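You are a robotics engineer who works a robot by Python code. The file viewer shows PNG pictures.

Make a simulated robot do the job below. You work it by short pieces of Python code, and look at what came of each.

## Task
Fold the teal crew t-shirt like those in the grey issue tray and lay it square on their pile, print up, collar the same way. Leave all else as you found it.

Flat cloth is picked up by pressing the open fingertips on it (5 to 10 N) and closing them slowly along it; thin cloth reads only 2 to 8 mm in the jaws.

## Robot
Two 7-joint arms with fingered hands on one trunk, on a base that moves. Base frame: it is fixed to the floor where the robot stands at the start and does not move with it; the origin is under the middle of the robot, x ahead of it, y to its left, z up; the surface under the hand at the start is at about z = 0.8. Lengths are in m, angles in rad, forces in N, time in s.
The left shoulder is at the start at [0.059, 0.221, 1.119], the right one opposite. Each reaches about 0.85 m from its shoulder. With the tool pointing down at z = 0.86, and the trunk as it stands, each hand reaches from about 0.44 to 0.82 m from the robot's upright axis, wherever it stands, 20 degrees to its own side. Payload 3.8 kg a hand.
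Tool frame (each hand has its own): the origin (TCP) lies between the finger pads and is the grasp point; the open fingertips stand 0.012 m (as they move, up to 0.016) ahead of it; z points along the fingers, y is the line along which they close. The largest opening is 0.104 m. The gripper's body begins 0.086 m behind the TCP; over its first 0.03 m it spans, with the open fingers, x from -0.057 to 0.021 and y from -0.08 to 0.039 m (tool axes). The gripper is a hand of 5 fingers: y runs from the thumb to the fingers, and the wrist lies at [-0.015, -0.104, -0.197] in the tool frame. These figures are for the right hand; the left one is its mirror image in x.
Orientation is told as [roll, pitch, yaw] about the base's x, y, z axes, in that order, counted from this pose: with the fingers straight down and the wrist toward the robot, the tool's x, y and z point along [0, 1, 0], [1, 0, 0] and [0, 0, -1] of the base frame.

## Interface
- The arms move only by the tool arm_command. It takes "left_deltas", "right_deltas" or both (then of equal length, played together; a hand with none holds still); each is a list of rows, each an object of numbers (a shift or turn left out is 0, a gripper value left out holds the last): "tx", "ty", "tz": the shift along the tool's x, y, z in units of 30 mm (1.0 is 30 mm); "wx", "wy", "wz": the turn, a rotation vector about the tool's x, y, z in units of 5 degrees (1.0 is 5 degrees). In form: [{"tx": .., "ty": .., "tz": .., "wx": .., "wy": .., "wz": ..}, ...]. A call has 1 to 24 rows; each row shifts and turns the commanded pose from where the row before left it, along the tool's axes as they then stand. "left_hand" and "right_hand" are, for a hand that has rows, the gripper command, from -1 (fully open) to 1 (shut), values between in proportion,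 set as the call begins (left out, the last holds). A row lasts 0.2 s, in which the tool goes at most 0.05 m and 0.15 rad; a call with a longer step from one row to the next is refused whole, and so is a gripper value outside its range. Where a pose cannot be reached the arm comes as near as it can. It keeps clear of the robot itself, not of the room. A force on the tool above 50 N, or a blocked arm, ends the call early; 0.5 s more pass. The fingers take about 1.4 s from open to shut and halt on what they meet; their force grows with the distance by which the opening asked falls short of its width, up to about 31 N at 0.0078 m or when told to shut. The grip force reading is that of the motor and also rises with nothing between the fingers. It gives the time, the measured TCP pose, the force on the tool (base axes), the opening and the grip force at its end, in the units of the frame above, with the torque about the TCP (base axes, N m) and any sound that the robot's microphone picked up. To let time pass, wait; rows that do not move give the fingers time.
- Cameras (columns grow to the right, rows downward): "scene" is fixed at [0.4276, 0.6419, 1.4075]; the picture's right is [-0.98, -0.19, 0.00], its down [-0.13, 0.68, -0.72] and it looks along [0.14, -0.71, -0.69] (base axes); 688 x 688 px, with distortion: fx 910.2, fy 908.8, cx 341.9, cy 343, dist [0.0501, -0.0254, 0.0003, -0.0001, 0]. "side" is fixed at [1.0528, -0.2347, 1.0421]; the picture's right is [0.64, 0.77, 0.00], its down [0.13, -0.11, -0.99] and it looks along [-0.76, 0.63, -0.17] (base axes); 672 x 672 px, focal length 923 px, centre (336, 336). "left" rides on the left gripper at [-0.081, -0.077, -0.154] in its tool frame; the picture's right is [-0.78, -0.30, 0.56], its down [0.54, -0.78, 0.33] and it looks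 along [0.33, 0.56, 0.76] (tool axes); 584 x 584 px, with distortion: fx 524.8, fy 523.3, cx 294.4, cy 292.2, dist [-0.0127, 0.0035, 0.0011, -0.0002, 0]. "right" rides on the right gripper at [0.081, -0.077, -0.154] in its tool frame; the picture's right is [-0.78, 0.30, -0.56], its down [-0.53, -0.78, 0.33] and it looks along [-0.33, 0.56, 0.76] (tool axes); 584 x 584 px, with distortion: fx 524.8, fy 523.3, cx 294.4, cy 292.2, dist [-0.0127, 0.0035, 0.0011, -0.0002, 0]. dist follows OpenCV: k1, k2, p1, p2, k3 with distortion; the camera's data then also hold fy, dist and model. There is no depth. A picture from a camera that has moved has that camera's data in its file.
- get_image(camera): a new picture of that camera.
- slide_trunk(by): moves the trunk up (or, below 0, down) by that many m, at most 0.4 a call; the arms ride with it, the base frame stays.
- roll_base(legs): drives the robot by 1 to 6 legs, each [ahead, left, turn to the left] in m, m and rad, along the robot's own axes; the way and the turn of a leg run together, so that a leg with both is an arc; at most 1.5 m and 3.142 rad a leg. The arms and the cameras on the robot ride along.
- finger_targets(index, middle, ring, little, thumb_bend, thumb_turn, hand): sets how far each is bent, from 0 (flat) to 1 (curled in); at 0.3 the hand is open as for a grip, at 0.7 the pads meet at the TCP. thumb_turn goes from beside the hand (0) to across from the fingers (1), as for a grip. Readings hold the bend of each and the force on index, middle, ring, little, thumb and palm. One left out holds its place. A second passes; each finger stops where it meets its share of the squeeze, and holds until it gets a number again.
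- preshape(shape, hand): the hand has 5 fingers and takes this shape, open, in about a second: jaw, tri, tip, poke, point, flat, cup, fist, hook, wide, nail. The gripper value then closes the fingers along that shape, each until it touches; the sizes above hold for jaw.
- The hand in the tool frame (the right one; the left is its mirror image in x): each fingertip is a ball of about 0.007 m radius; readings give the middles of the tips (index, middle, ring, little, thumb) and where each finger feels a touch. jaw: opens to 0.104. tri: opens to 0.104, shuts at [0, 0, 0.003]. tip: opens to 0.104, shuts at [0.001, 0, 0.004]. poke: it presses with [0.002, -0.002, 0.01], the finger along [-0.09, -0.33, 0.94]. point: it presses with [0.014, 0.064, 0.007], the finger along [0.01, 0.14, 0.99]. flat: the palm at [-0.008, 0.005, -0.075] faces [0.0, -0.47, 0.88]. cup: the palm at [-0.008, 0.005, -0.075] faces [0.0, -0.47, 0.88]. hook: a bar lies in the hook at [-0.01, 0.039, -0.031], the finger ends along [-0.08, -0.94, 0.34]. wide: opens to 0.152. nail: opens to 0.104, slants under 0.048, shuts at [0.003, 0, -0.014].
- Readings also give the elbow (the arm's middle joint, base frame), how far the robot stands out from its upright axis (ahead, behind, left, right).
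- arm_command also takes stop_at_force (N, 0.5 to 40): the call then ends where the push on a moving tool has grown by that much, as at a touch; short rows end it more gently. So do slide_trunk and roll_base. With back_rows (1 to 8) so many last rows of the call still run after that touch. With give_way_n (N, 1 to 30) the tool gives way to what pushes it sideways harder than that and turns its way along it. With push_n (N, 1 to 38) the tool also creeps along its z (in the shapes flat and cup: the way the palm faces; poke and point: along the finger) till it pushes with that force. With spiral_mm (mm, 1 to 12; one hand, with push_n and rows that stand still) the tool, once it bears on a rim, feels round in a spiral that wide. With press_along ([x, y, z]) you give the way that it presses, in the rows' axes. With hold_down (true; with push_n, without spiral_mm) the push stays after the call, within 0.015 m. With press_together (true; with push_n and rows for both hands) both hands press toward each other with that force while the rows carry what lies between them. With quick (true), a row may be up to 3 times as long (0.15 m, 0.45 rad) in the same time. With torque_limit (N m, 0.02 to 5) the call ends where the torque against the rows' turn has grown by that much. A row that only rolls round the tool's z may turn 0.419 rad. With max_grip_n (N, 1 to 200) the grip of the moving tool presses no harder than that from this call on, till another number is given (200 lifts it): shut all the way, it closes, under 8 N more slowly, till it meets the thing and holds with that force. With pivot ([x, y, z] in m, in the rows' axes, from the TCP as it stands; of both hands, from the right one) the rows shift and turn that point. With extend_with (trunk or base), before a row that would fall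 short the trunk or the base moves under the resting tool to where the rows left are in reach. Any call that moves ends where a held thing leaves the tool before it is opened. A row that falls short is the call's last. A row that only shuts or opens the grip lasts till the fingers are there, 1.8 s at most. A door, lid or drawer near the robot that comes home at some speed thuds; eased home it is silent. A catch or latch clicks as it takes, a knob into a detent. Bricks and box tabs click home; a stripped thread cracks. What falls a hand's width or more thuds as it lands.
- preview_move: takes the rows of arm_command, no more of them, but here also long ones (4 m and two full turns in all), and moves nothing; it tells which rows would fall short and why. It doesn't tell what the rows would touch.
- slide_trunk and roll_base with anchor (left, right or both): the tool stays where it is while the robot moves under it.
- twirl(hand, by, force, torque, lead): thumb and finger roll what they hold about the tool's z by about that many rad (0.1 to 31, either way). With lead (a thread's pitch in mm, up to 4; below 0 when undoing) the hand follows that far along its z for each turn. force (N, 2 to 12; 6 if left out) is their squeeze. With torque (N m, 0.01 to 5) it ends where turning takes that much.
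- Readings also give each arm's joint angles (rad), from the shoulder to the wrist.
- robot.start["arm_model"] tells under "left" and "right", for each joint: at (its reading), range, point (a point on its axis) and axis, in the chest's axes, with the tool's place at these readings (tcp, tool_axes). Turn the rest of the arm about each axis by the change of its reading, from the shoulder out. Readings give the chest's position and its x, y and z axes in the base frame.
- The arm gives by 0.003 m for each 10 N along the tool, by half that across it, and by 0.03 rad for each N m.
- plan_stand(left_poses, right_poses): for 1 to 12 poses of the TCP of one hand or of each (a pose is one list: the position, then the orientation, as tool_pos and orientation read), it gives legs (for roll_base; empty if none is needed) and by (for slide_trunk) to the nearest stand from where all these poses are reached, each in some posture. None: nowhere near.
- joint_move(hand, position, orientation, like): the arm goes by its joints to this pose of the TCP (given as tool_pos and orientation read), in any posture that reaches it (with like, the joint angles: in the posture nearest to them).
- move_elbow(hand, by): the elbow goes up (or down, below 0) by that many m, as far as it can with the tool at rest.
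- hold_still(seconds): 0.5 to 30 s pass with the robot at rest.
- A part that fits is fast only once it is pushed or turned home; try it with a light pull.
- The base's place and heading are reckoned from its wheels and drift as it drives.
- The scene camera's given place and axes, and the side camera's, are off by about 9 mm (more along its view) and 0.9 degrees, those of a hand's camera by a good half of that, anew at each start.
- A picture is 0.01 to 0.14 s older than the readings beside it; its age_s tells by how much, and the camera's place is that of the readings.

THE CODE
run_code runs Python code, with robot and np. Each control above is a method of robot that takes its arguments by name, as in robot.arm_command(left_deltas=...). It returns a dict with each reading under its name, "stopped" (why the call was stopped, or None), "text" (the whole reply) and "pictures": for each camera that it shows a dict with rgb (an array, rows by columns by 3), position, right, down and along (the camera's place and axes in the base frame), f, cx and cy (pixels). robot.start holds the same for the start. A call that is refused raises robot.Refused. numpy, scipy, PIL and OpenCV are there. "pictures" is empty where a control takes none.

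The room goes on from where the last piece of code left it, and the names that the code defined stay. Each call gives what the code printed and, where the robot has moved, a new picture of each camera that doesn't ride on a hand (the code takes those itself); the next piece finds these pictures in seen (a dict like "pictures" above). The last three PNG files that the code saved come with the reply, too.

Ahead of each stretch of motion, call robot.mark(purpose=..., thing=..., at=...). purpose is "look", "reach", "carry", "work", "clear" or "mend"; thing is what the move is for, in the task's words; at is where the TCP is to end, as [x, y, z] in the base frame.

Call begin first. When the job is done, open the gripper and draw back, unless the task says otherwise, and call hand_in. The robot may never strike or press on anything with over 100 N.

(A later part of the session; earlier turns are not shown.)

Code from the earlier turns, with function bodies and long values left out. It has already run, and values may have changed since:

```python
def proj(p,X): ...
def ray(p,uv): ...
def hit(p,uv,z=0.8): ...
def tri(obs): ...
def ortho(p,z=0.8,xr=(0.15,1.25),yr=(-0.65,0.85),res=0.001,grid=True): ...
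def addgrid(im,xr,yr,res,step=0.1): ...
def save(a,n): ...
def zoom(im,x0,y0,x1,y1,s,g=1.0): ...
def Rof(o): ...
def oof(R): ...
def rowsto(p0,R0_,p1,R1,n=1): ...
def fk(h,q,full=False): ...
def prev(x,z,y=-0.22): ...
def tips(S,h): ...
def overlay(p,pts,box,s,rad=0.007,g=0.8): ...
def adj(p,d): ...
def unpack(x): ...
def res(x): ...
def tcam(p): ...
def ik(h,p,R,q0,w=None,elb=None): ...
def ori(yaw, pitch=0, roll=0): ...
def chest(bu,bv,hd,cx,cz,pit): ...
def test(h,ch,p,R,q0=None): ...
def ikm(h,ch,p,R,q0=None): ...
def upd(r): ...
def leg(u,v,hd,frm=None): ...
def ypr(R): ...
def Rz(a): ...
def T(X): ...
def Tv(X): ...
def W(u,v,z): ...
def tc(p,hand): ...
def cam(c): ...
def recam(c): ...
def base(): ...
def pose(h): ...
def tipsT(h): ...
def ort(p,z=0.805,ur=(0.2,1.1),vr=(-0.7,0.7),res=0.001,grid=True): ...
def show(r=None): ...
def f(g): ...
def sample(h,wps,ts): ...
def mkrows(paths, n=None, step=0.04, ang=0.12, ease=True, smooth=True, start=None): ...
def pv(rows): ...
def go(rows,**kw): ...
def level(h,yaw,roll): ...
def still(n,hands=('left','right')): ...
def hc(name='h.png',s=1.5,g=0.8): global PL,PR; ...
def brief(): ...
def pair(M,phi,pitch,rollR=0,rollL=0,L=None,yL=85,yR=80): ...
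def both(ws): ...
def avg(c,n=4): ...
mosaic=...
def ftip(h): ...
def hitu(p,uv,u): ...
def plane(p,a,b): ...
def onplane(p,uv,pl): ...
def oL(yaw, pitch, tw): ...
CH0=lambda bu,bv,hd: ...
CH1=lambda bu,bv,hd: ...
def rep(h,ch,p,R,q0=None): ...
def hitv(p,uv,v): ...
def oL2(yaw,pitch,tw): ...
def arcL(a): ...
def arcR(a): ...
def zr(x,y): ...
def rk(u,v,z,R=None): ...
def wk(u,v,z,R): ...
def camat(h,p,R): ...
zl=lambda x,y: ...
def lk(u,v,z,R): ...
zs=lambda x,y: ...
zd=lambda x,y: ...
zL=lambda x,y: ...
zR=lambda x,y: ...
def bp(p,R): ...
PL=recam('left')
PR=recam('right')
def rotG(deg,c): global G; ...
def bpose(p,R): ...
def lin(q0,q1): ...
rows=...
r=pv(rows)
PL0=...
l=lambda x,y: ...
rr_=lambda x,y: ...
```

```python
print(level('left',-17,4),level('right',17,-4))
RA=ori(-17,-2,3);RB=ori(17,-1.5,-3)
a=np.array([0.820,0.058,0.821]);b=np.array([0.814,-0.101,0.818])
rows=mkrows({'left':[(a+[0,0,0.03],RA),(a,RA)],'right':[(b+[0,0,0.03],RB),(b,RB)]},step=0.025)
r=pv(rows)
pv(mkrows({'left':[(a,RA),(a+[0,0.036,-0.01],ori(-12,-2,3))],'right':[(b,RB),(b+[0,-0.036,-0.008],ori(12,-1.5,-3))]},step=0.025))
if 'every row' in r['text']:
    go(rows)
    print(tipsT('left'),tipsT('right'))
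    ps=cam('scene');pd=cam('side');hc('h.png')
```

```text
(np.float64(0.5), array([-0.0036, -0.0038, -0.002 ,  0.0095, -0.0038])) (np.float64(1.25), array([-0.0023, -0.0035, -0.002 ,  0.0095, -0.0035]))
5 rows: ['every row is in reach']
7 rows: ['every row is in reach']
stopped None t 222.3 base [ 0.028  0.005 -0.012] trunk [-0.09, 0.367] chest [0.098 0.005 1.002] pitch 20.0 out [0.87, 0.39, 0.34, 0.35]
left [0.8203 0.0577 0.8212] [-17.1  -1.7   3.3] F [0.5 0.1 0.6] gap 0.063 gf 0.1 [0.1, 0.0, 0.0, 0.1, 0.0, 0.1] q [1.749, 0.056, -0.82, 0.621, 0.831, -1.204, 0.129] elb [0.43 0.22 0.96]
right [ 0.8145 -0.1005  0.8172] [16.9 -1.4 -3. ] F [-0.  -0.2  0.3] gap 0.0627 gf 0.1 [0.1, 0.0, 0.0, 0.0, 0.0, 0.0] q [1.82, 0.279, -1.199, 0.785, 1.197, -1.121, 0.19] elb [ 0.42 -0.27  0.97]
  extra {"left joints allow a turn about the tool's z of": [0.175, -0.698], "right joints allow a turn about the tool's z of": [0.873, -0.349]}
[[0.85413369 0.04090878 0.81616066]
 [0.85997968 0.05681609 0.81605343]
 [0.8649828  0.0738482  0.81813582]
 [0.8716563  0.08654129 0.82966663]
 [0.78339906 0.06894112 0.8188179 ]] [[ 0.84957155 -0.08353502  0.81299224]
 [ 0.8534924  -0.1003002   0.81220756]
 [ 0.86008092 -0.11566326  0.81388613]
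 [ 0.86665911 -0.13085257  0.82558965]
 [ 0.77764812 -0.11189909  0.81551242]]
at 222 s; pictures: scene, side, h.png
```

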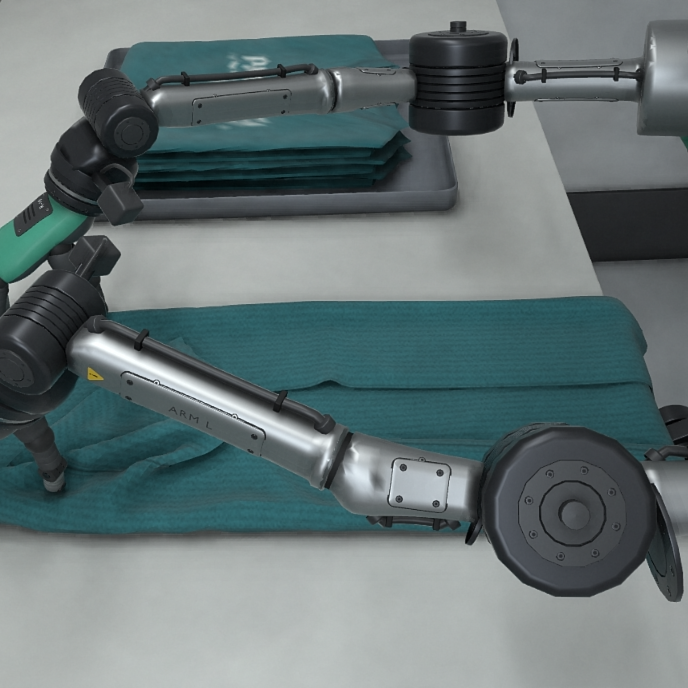

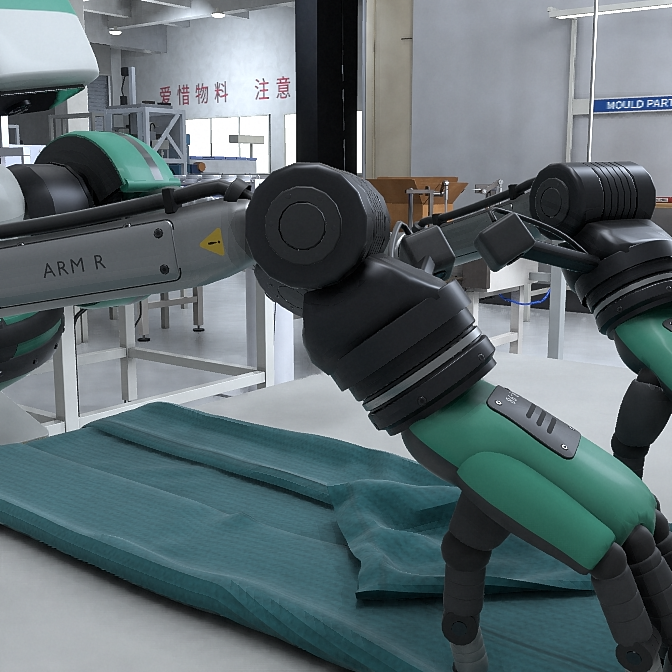

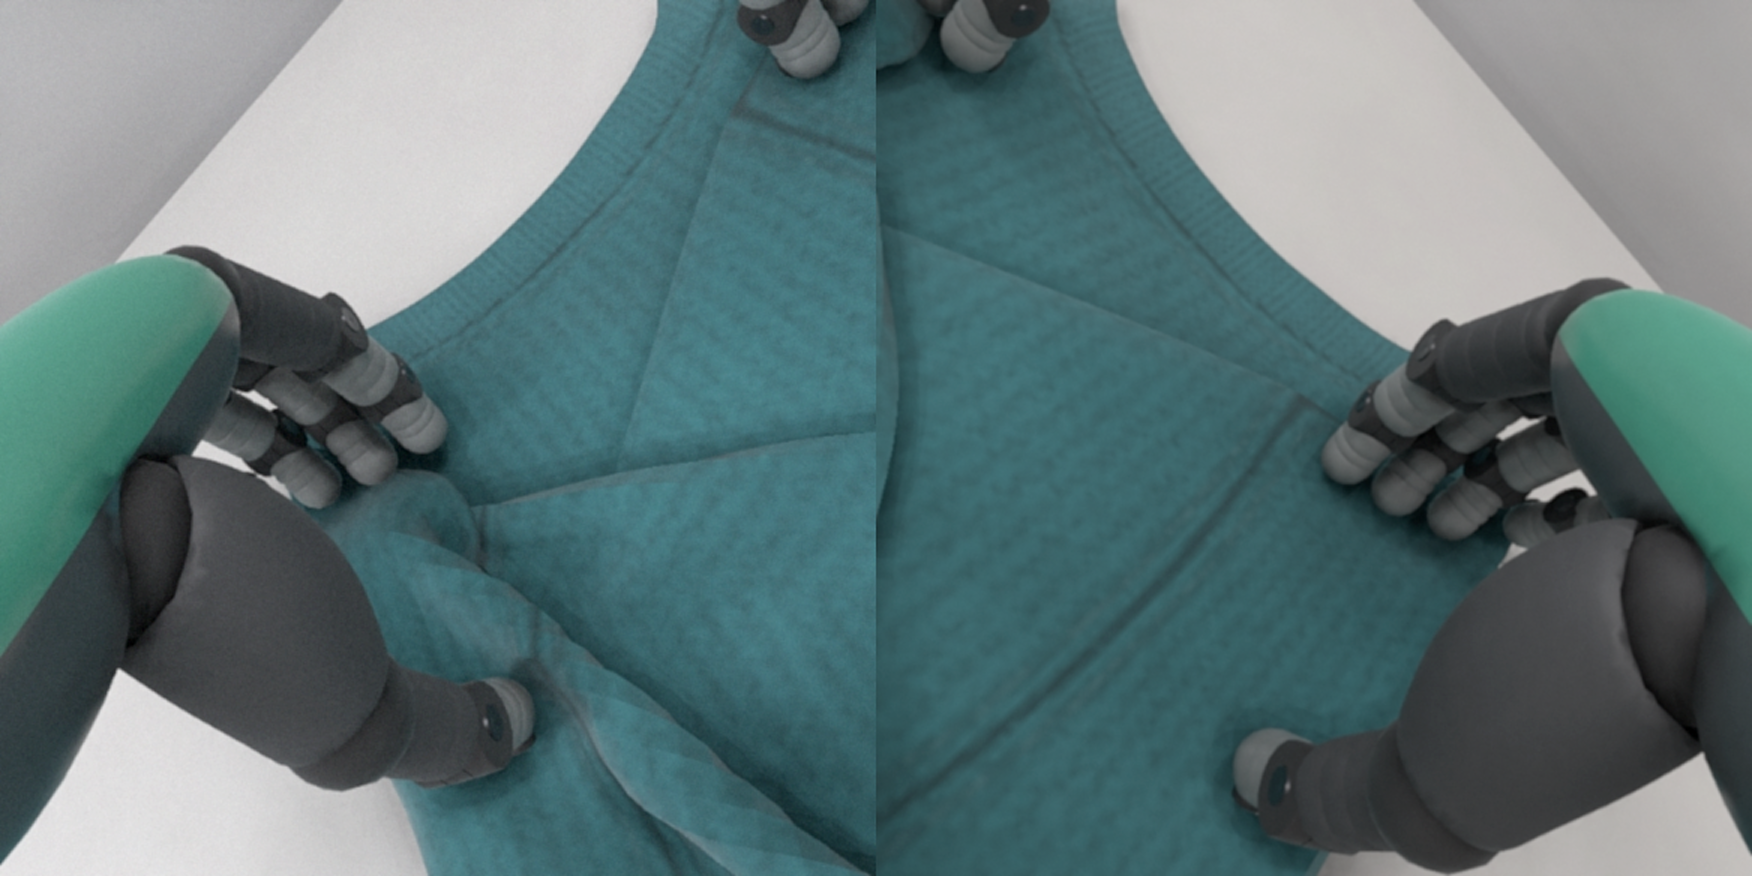

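```python
pl,Rl=pose('left');pr,Rr=pose('right')
robot.mark(purpose='work',thing='teal crew t-shirt: smooth the shoulder corners outward',at=W(0.82,0.093,0.816).tolist())
rows=mkrows({'left':[(pl+[0,0.034,0],ori(-13,-1,3))],'right':[(pr+[0,-0.036,0],ori(13,-0.5,-3))]},n=8)
for k in rows: rows[k]=[{'tx':0.0}]*4+rows[k]
go(rows,push_n=3)
print(tipsT('left'),tipsT('right'))
ps=cam('scene');pd=cam('side');hc('h.png')
save(mosaic([ps,PL,PR],z=0.81,vr=(-0.2,0.16),ur=(0.6,0.96),res=0.0006),'m.png')
```

```text
stopped None t 225.2 base [ 0.028  0.005 -0.012] trunk [-0.09, 0.367] chest [0.098 0.005 1.002] pitch 20.0 out [0.86, 0.39, 0.34, 0.38]
left [0.8197 0.0907 0.8145] [-13.1  -1.    3. ] F [ 0.2 -2.   3. ] gap 0.063 gf 0.0 [0.0, 0.0, 0.1, 0.1, 0.0, 0.1] q [1.686, 0.154, -0.815, 0.761, 0.794, -1.227, 0.209] elb [0.43 0.25 0.94]
right [ 0.8132 -0.1346  0.8137] [13.1 -0.3 -3. ] F [-0.2  3.   3.6] gap 0.0627 gf 0.0 [0.0, 0.0, 0.0, 0.0, 0.0, 0.0] q [1.789, 0.377, -1.19, 0.888, 1.157, -1.112, 0.26] elb [ 0.41 -0.3   0.96]
  extra {"left joints allow a turn about the tool's z of": [0.349, -0.698], "right joints allow a turn about the tool's z of": [1.047, -0.524]}
[[0.85464818 0.0763793  0.80983476]
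 [0.85937018 0.09265606 0.80983894]
 [0.86314644 0.10998872 0.81202501]
 [0.86877773 0.12307796 0.82366847]
 [0.78210211 0.0993983  0.81169306]] [[ 0.84936788 -0.11995134  0.81021857]
 [ 0.85217249 -0.13693876  0.80942995]
 [ 0.85768598 -0.15271403  0.8111598 ]
 [ 0.86301297 -0.16834848  0.82291339]
 [ 0.77567365 -0.14344351  0.81128045]]
at 225 s; pictures: scene, side, h.png, m.png
```

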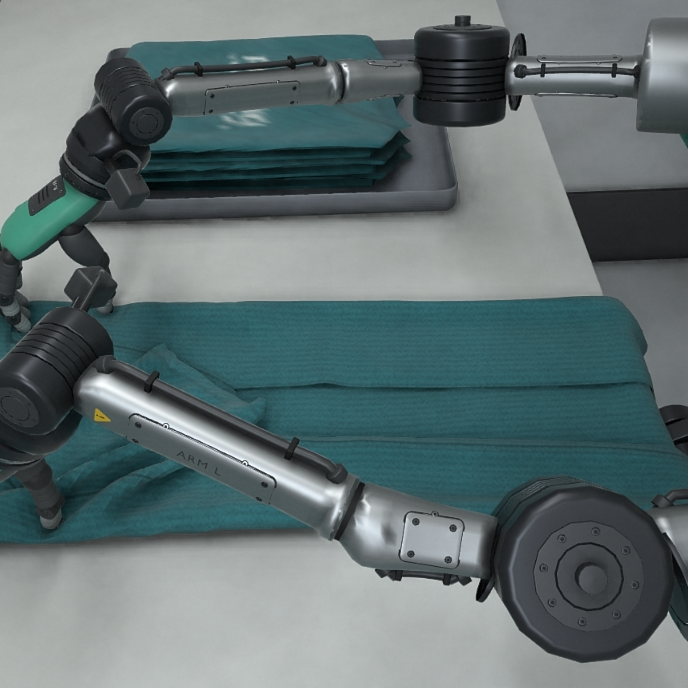

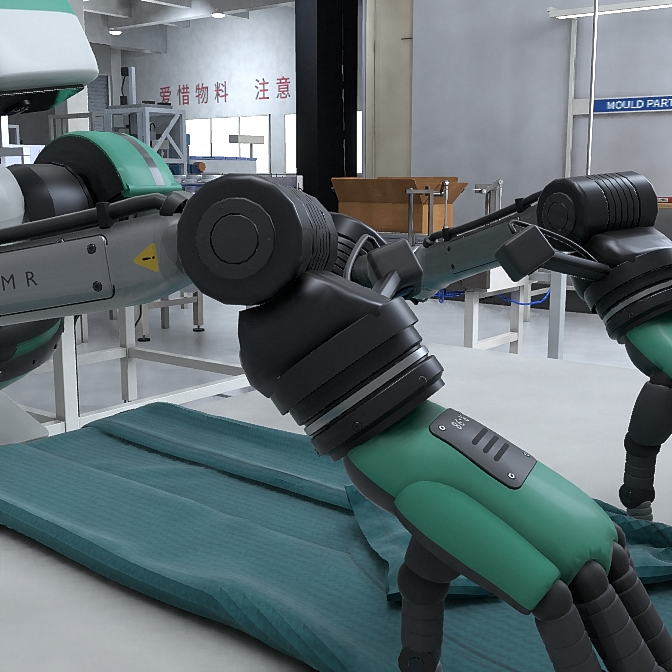

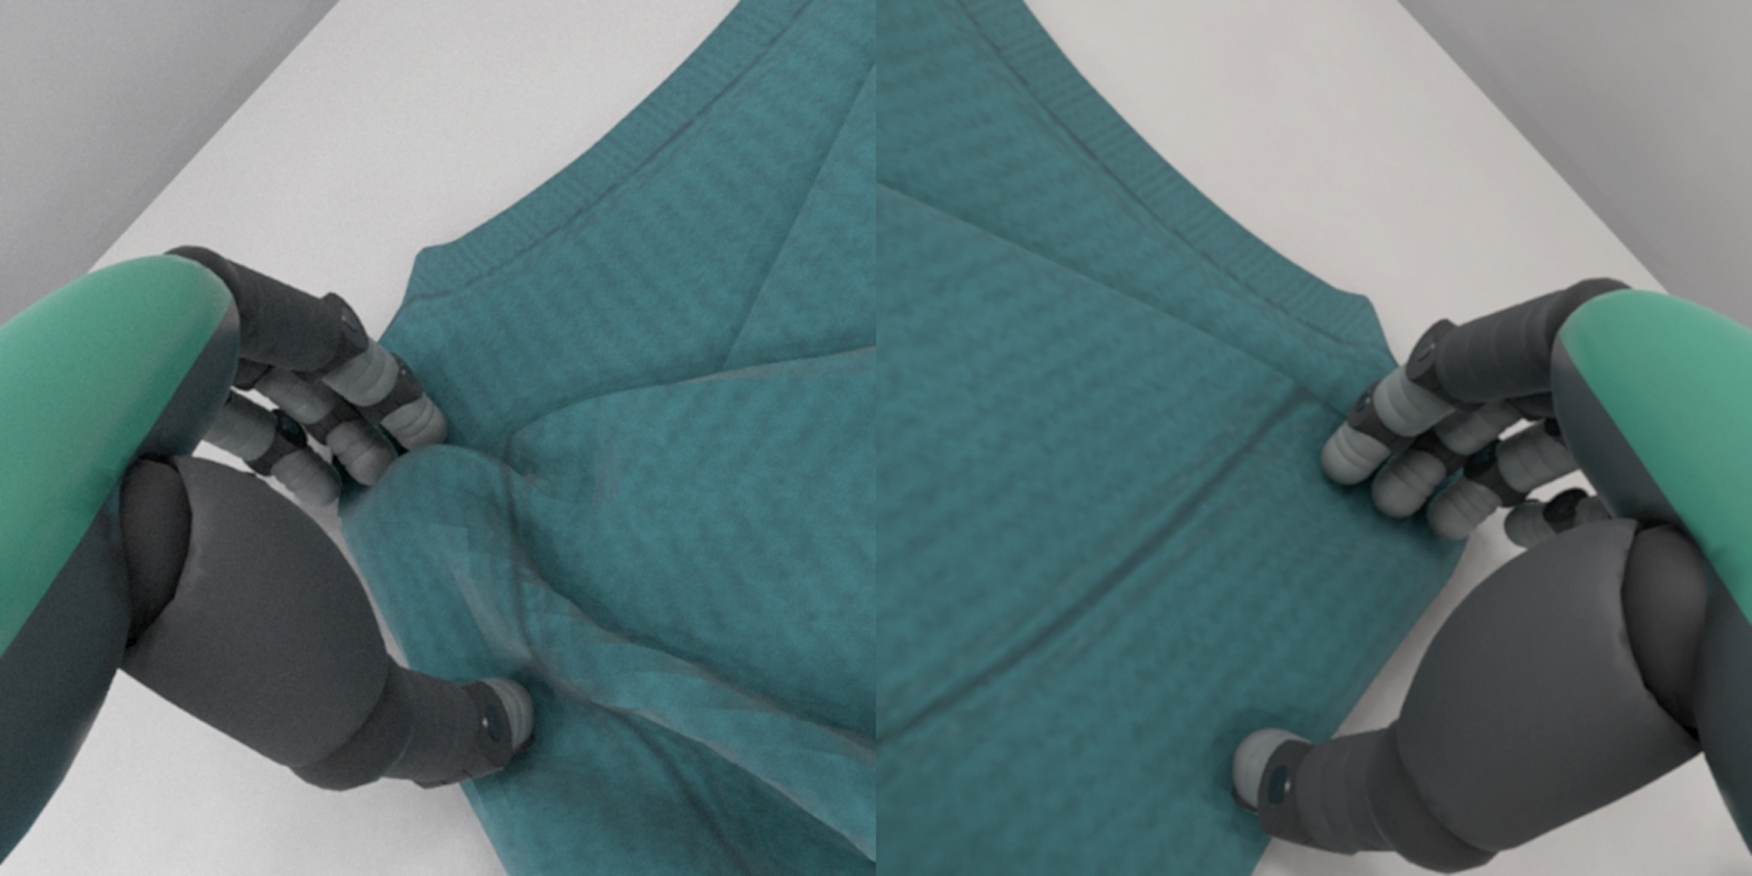

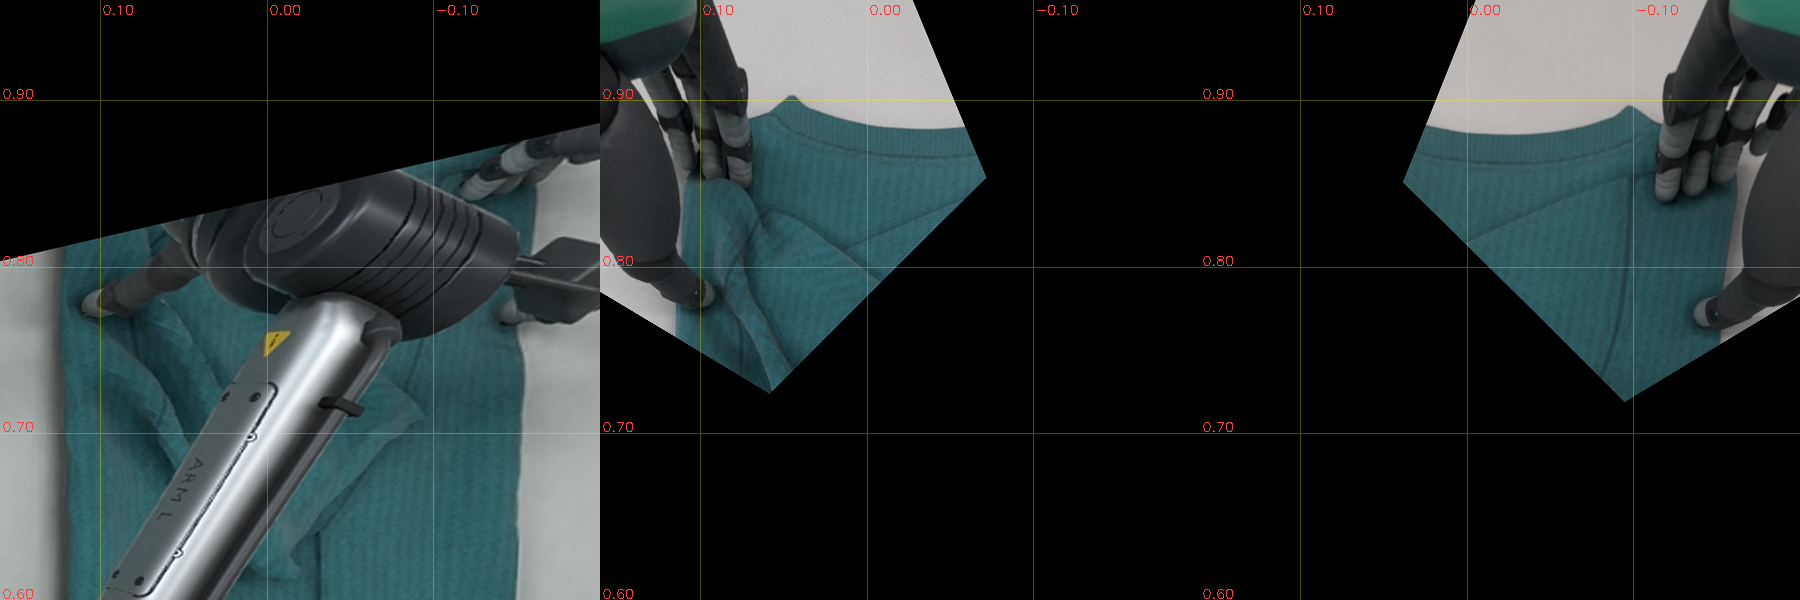

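```python
save(np.hstack([zoom(pd['rgb'],0,260,140,460,5,0.6),zoom(ps['rgb'],548,330,688,530,5,0.6)]),'s.png')
for uv in [(66,325),(50,355),(25,378),(48,432),(25,412),(5,395)]:
    print(uv,[np.round(hitv(pd,uv,v),3) for v in (-0.05,0.005,0.06)])
print([np.round(hit(ps,(662,415),z),3) for z in (0.4,0.5,0.6,0.7,0.8)])
for u,pt in [(0.85,0),(0.86,4),(0.866,6),(0.87,8)]:
    print(u,pt,end=' ');pv(mkrows({'left':[(np.array([u,0.087,0.812]),ori(-8,pt,2))],'right':[(np.array([u-0.007,-0.131,0.812]),ori(8,pt,-2))]}))
```

```text
(66, 325) [array([ 0.396, -0.05 ,  0.928]), array([0.32 , 0.005, 0.913]), array([0.244, 0.06 , 0.898])]
(50, 355) [array([ 0.374, -0.05 ,  0.902]), array([0.296, 0.005, 0.884]), array([0.217, 0.06 , 0.866])]
(25, 378) [array([ 0.34, -0.05,  0.88]), array([0.257, 0.005, 0.859]), array([0.174, 0.06 , 0.838])]
(48, 432) [array([ 0.366, -0.05 ,  0.84 ]), array([0.287, 0.005, 0.814]), array([0.207, 0.06 , 0.788])]
(25, 412) [array([ 0.337, -0.05 ,  0.852]), array([0.254, 0.005, 0.827]), array([0.17 , 0.06 , 0.802])]
(5, 395) [array([ 0.311, -0.05 ,  0.862]), array([0.224, 0.005, 0.838]), array([0.137, 0.06 , 0.815])]
[array([ 0.07 , -0.337,  0.4  ]), array([ 0.119, -0.251,  0.5  ]), array([ 0.168, -0.164,  0.6  ]), array([ 0.216, -0.077,  0.7  ]), array([0.265, 0.009, 0.8  ])]
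0.85 0 2 rows: ['every row is in reach']
0.86 4 3 rows: ['every row is in reach']
0.866 6 3 rows: ['every row is in reach']
0.87 8 3 rows: ['every row is in reach']
at 225 s; pictures: scene, side, s.png
```

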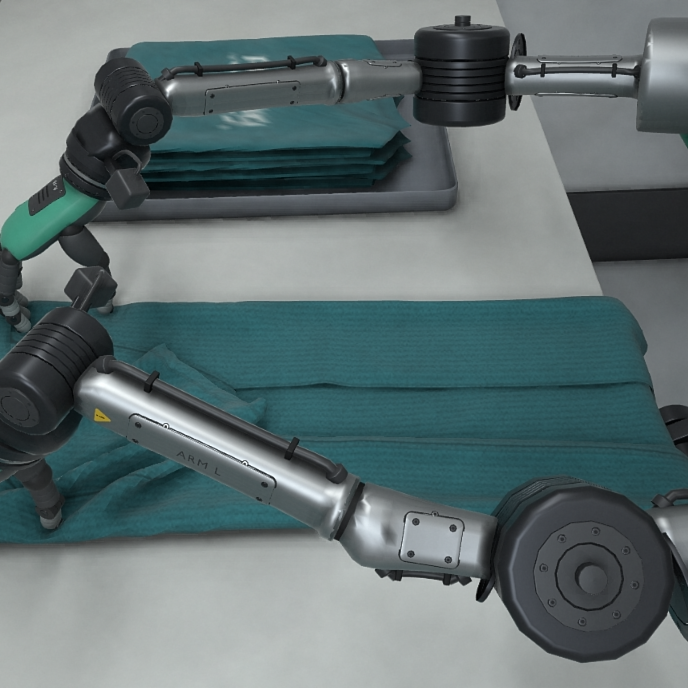

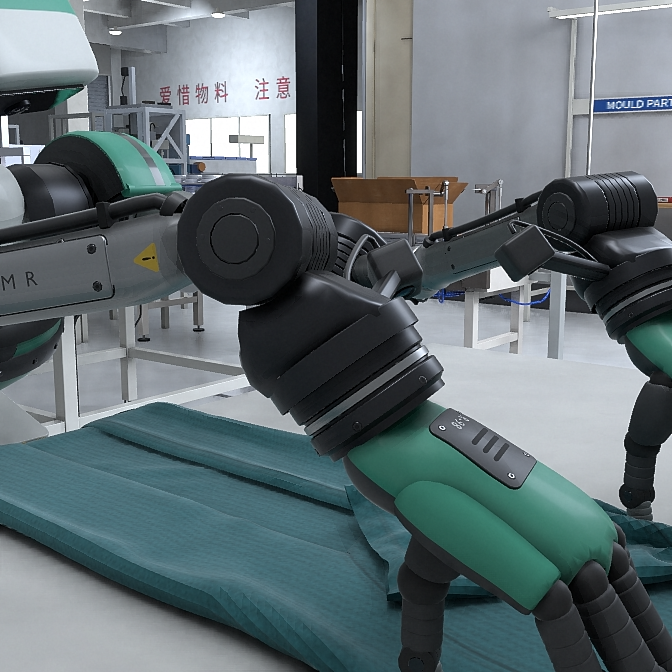

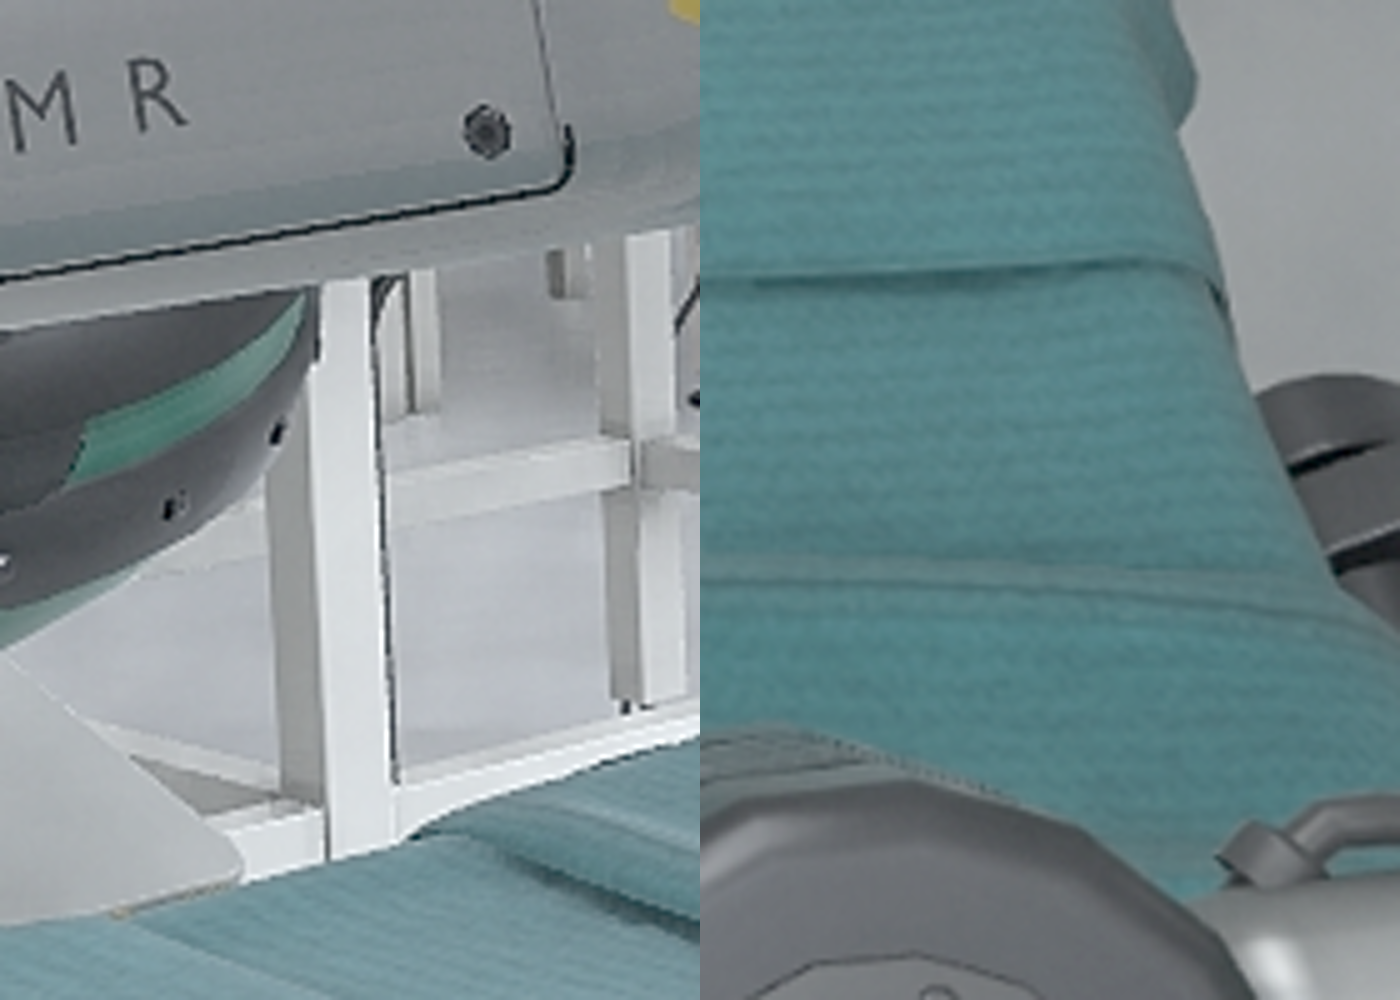

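```python
pl,Rl=pose('left');pr,Rr=pose('right')
robot.mark(purpose='reach',thing='teal crew t-shirt: both shoulder corners',at=W(0.86,0.087,0.812).tolist())
rows=mkrows({'left':[(pl+[0.002,0,0.022],Rl),(np.array([0.857,0.087,0.843]),ori(-8,4,2))],'right':[(pr+[0.002,0,0.022],Rr),(np.array([0.851,-0.131,0.843]),ori(8,4,-2))]},step=0.015,n=6)
r=pv(rows)
if 'every row' in r['text']:
    go({k:v[:2] for k,v in rows.items()})
    go({k:v[2:] for k,v in rows.items()},left_hand=0.3,right_hand=0.3)
    ps=cam('scene');pd=cam('side');hc('h.png')
    save(mosaic([ps,PL,PR],z=0.812,vr=(-0.2,0.16),ur=(0.6,0.96),res=0.0006),'m.png')
```

```text
6 rows: ['every row is in reach']
stopped None t 226.3 base [ 0.028  0.005 -0.127] trunk [-0.09, 0.367] chest [0.098 0.005 1.001] pitch 20.1 out [0.87, 0.39, 0.34, 0.38]
left [0.8206 0.091  0.8338] [-13.   -1.2   2.9] F [0.3 0.1 0.4] gap 0.0633 gf 0.1 [0.1, 0.1, 0.0, 0.1, 0.0, 0.1] q [1.726, 0.143, -0.806, 0.738, 0.798, -1.255, 0.201] elb [0.43 0.24 0.95]
right [ 0.815  -0.1363  0.8315] [12.9 -0.7 -2.8] F [-0.3 -0.3 -0.2] gap 0.0618 gf 0.1 [0.0, 0.0, 0.0, 0.0, 0.1, 0.0] q [1.822, 0.361, -1.176, 0.859, 1.164, -1.147, 0.244] elb [ 0.42 -0.3   0.97]
  extra {"left joints allow a turn about the tool's z of": [0.349, -0.698], "right joints allow a turn about the tool's z of": [1.047, -0.524]}
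stopped None t 227.8 base [ 0.028  0.005 -0.127] trunk [-0.09, 0.367] chest [0.099 0.005 1.001] pitch 20.1 out [0.89, 0.39, 0.34, 0.34]
left [0.8577 0.0867 0.8425] [-7.6  3.9  2. ] F [ 0.6 -0.   0.4] gap 0.0345 gf 0.1 [0.0, 0.0, 0.0, 0.0, 0.0, 0.0] q [1.819, 0.023, -0.817, 0.475, 0.726, -1.087, 0.225] elb [0.43 0.21 0.98]
right [ 0.8519 -0.1326  0.8412] [ 8.   3.9 -2.2] F [ 0.2 -0.3  0. ] gap 0.0375 gf 0.1 [0.0, 0.0, 0.0, 0.0, 0.0, 0.2] q [1.862, 0.237, -1.178, 0.648, 1.096, -1.045, 0.26] elb [ 0.42 -0.26  0.98]
  extra {"left joints allow a turn about the tool's z of": [0.175, -0.349], "right joints allow a turn about the tool's z of": [0.698, -0.349]}
at 228 s; pictures: scene, side, h.png, m.png
```

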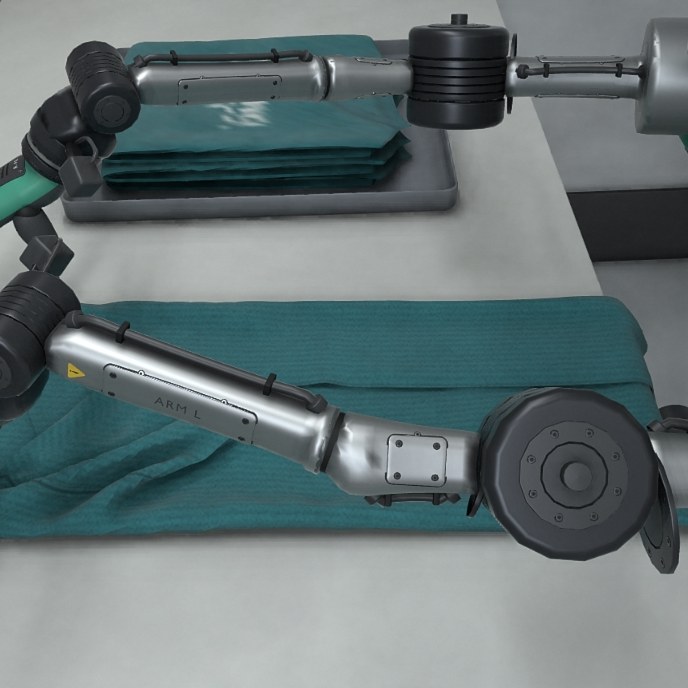

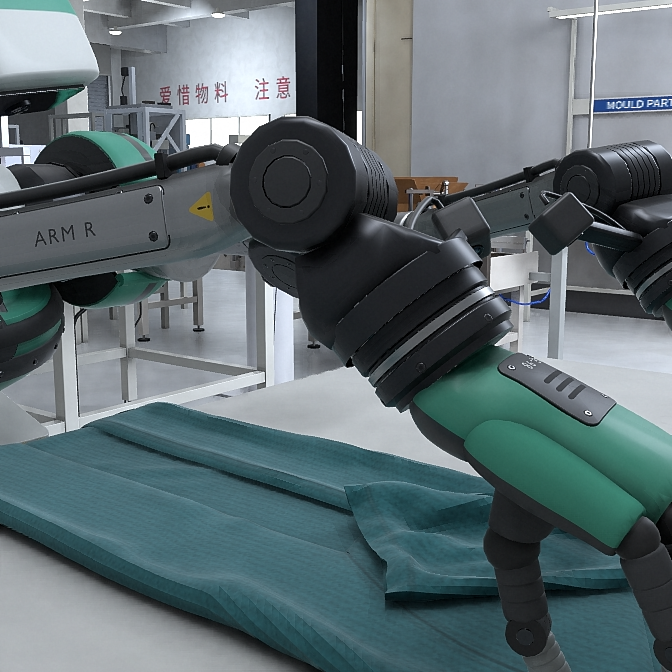

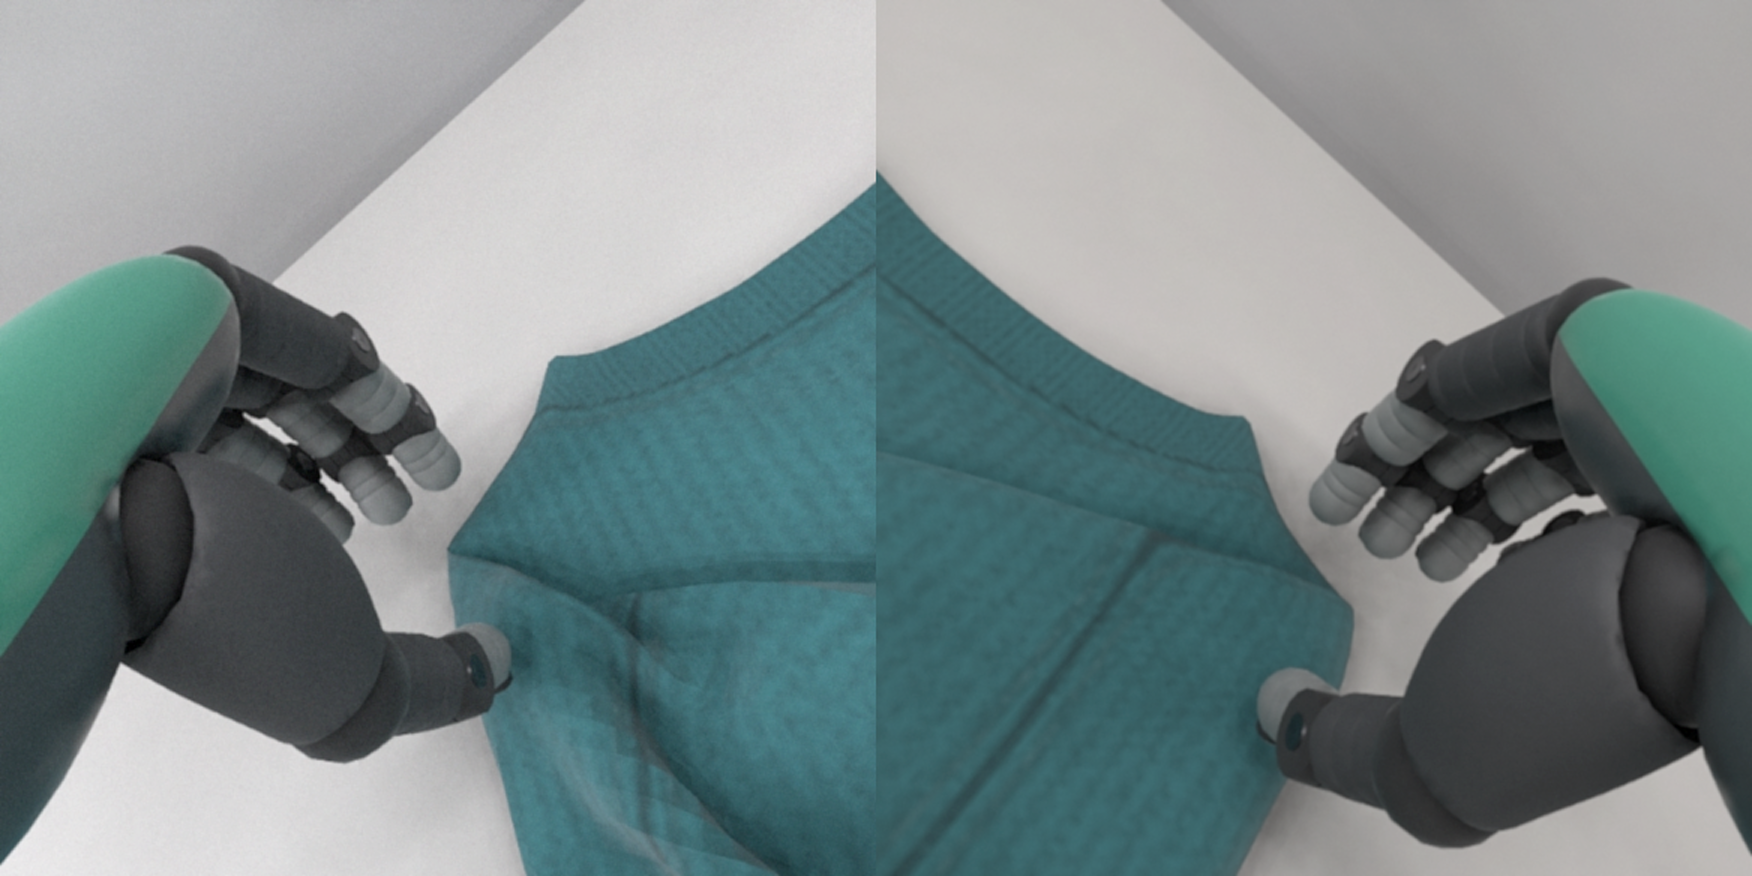

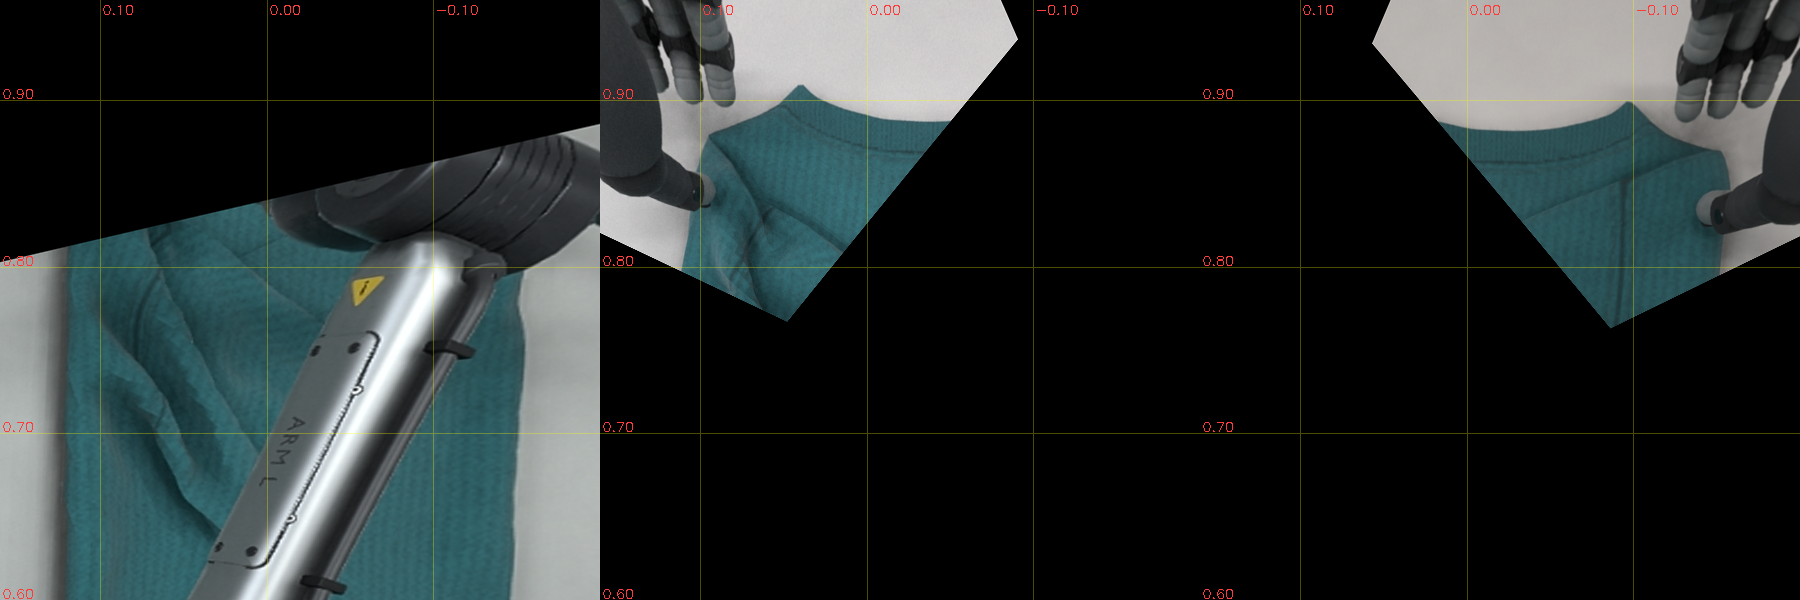

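```python
rows=mkrows({'left':[(np.array([0.861,0.080,0.816]),ori(-6,4.5,2))],'right':[(np.array([0.853,-0.134,0.815]),ori(6,2,-2))]},n=4)
r=pv(rows)
if 'every row' in r['text']:
    go(rows)
    go(still(5),push_n=5)
    print(tipsT('left'),tipsT('right'))
    hc('h.png')
```

```text
4 rows: ['every row is in reach']
stopped None t 229.8 base [ 0.028  0.005 -0.127] trunk [-0.09, 0.367] chest [0.098 0.005 1.001] pitch 20.0 out [0.89, 0.39, 0.34, 0.33]
left [0.8599 0.081  0.8164] [-6.3  4.3  1.9] F [0.6 0.2 2.9] gap 0.0366 gf 0.1 [0.1, 0.0, 0.1, 0.0, 0.0, 0.0] q [1.785, 0.002, -0.829, 0.45, 0.695, -1.033, 0.262] elb [0.43 0.2  0.97]
right [ 0.8525 -0.1334  0.8151] [ 6.2  1.9 -1.7] F [ 0.3 -0.4  2.7] gap 0.0354 gf 0.0 [0.1, 0.1, 0.0, 0.0, 0.0, 0.0] q [1.843, 0.187, -1.183, 0.56, 1.079, -1.031, 0.26] elb [ 0.43 -0.25  0.98]
  extra {"left joints allow a turn about the tool's z of": [0.175, -0.349], "right joints allow a turn about the tool's z of": [0.524, -0.175]}
stopped None t 231.4 base [ 0.028  0.005 -0.012] trunk [-0.09, 0.367] chest [0.098 0.005 1.002] pitch 20.0 out [0.89, 0.39, 0.34, 0.33]
left [0.8595 0.0806 0.8166] [-6.3  4.4  2. ] F [0.8 0.2 5.4] gap 0.0354 gf 0.1 [0.1, 0.1, 0.0, 0.1, 0.0, 0.1] q [1.784, 0.0, -0.829, 0.45, 0.695, -1.031, 0.264] elb [0.43 0.2  0.97]
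right [ 0.852  -0.1333  0.8132] [ 6.2  1.9 -1.7] F [0.3 0.  2.8] gap 0.0267 gf 2.1 [0.1, 0.0, 0.1, 0.0, 0.1, 0.0] q [1.84, 0.187, -1.183, 0.559, 1.077, -1.028, 0.258] elb [ 0.43 -0.25  0.98]
  extra {'left_mean force': [0.45, 0.56, 4.33], 'right_mean force': [0.06, -0.28, 2.86], "left joints allow a turn about the tool's z of": [0.175, -0.349], "right joints allow a turn about the tool's z of": [0.524, -0.175]}
[[0.88379982 0.07194082 0.81513063]
 [0.88623777 0.08853859 0.81388545]
 [0.88803739 0.10537247 0.81730041]
 [0.89087791 0.12037944 0.82940092]
 [0.83413076 0.08351953 0.81241625]] [[ 0.86991705 -0.12535483  0.81109345]
 [ 0.87339969 -0.14156382  0.81055498]
 [ 0.87202337 -0.15918132  0.81242828]
 [ 0.87506126 -0.17431956  0.82482525]
 [ 0.83693598 -0.1338771   0.81073376]]
at 232 s; pictures: scene, side, h.png
```

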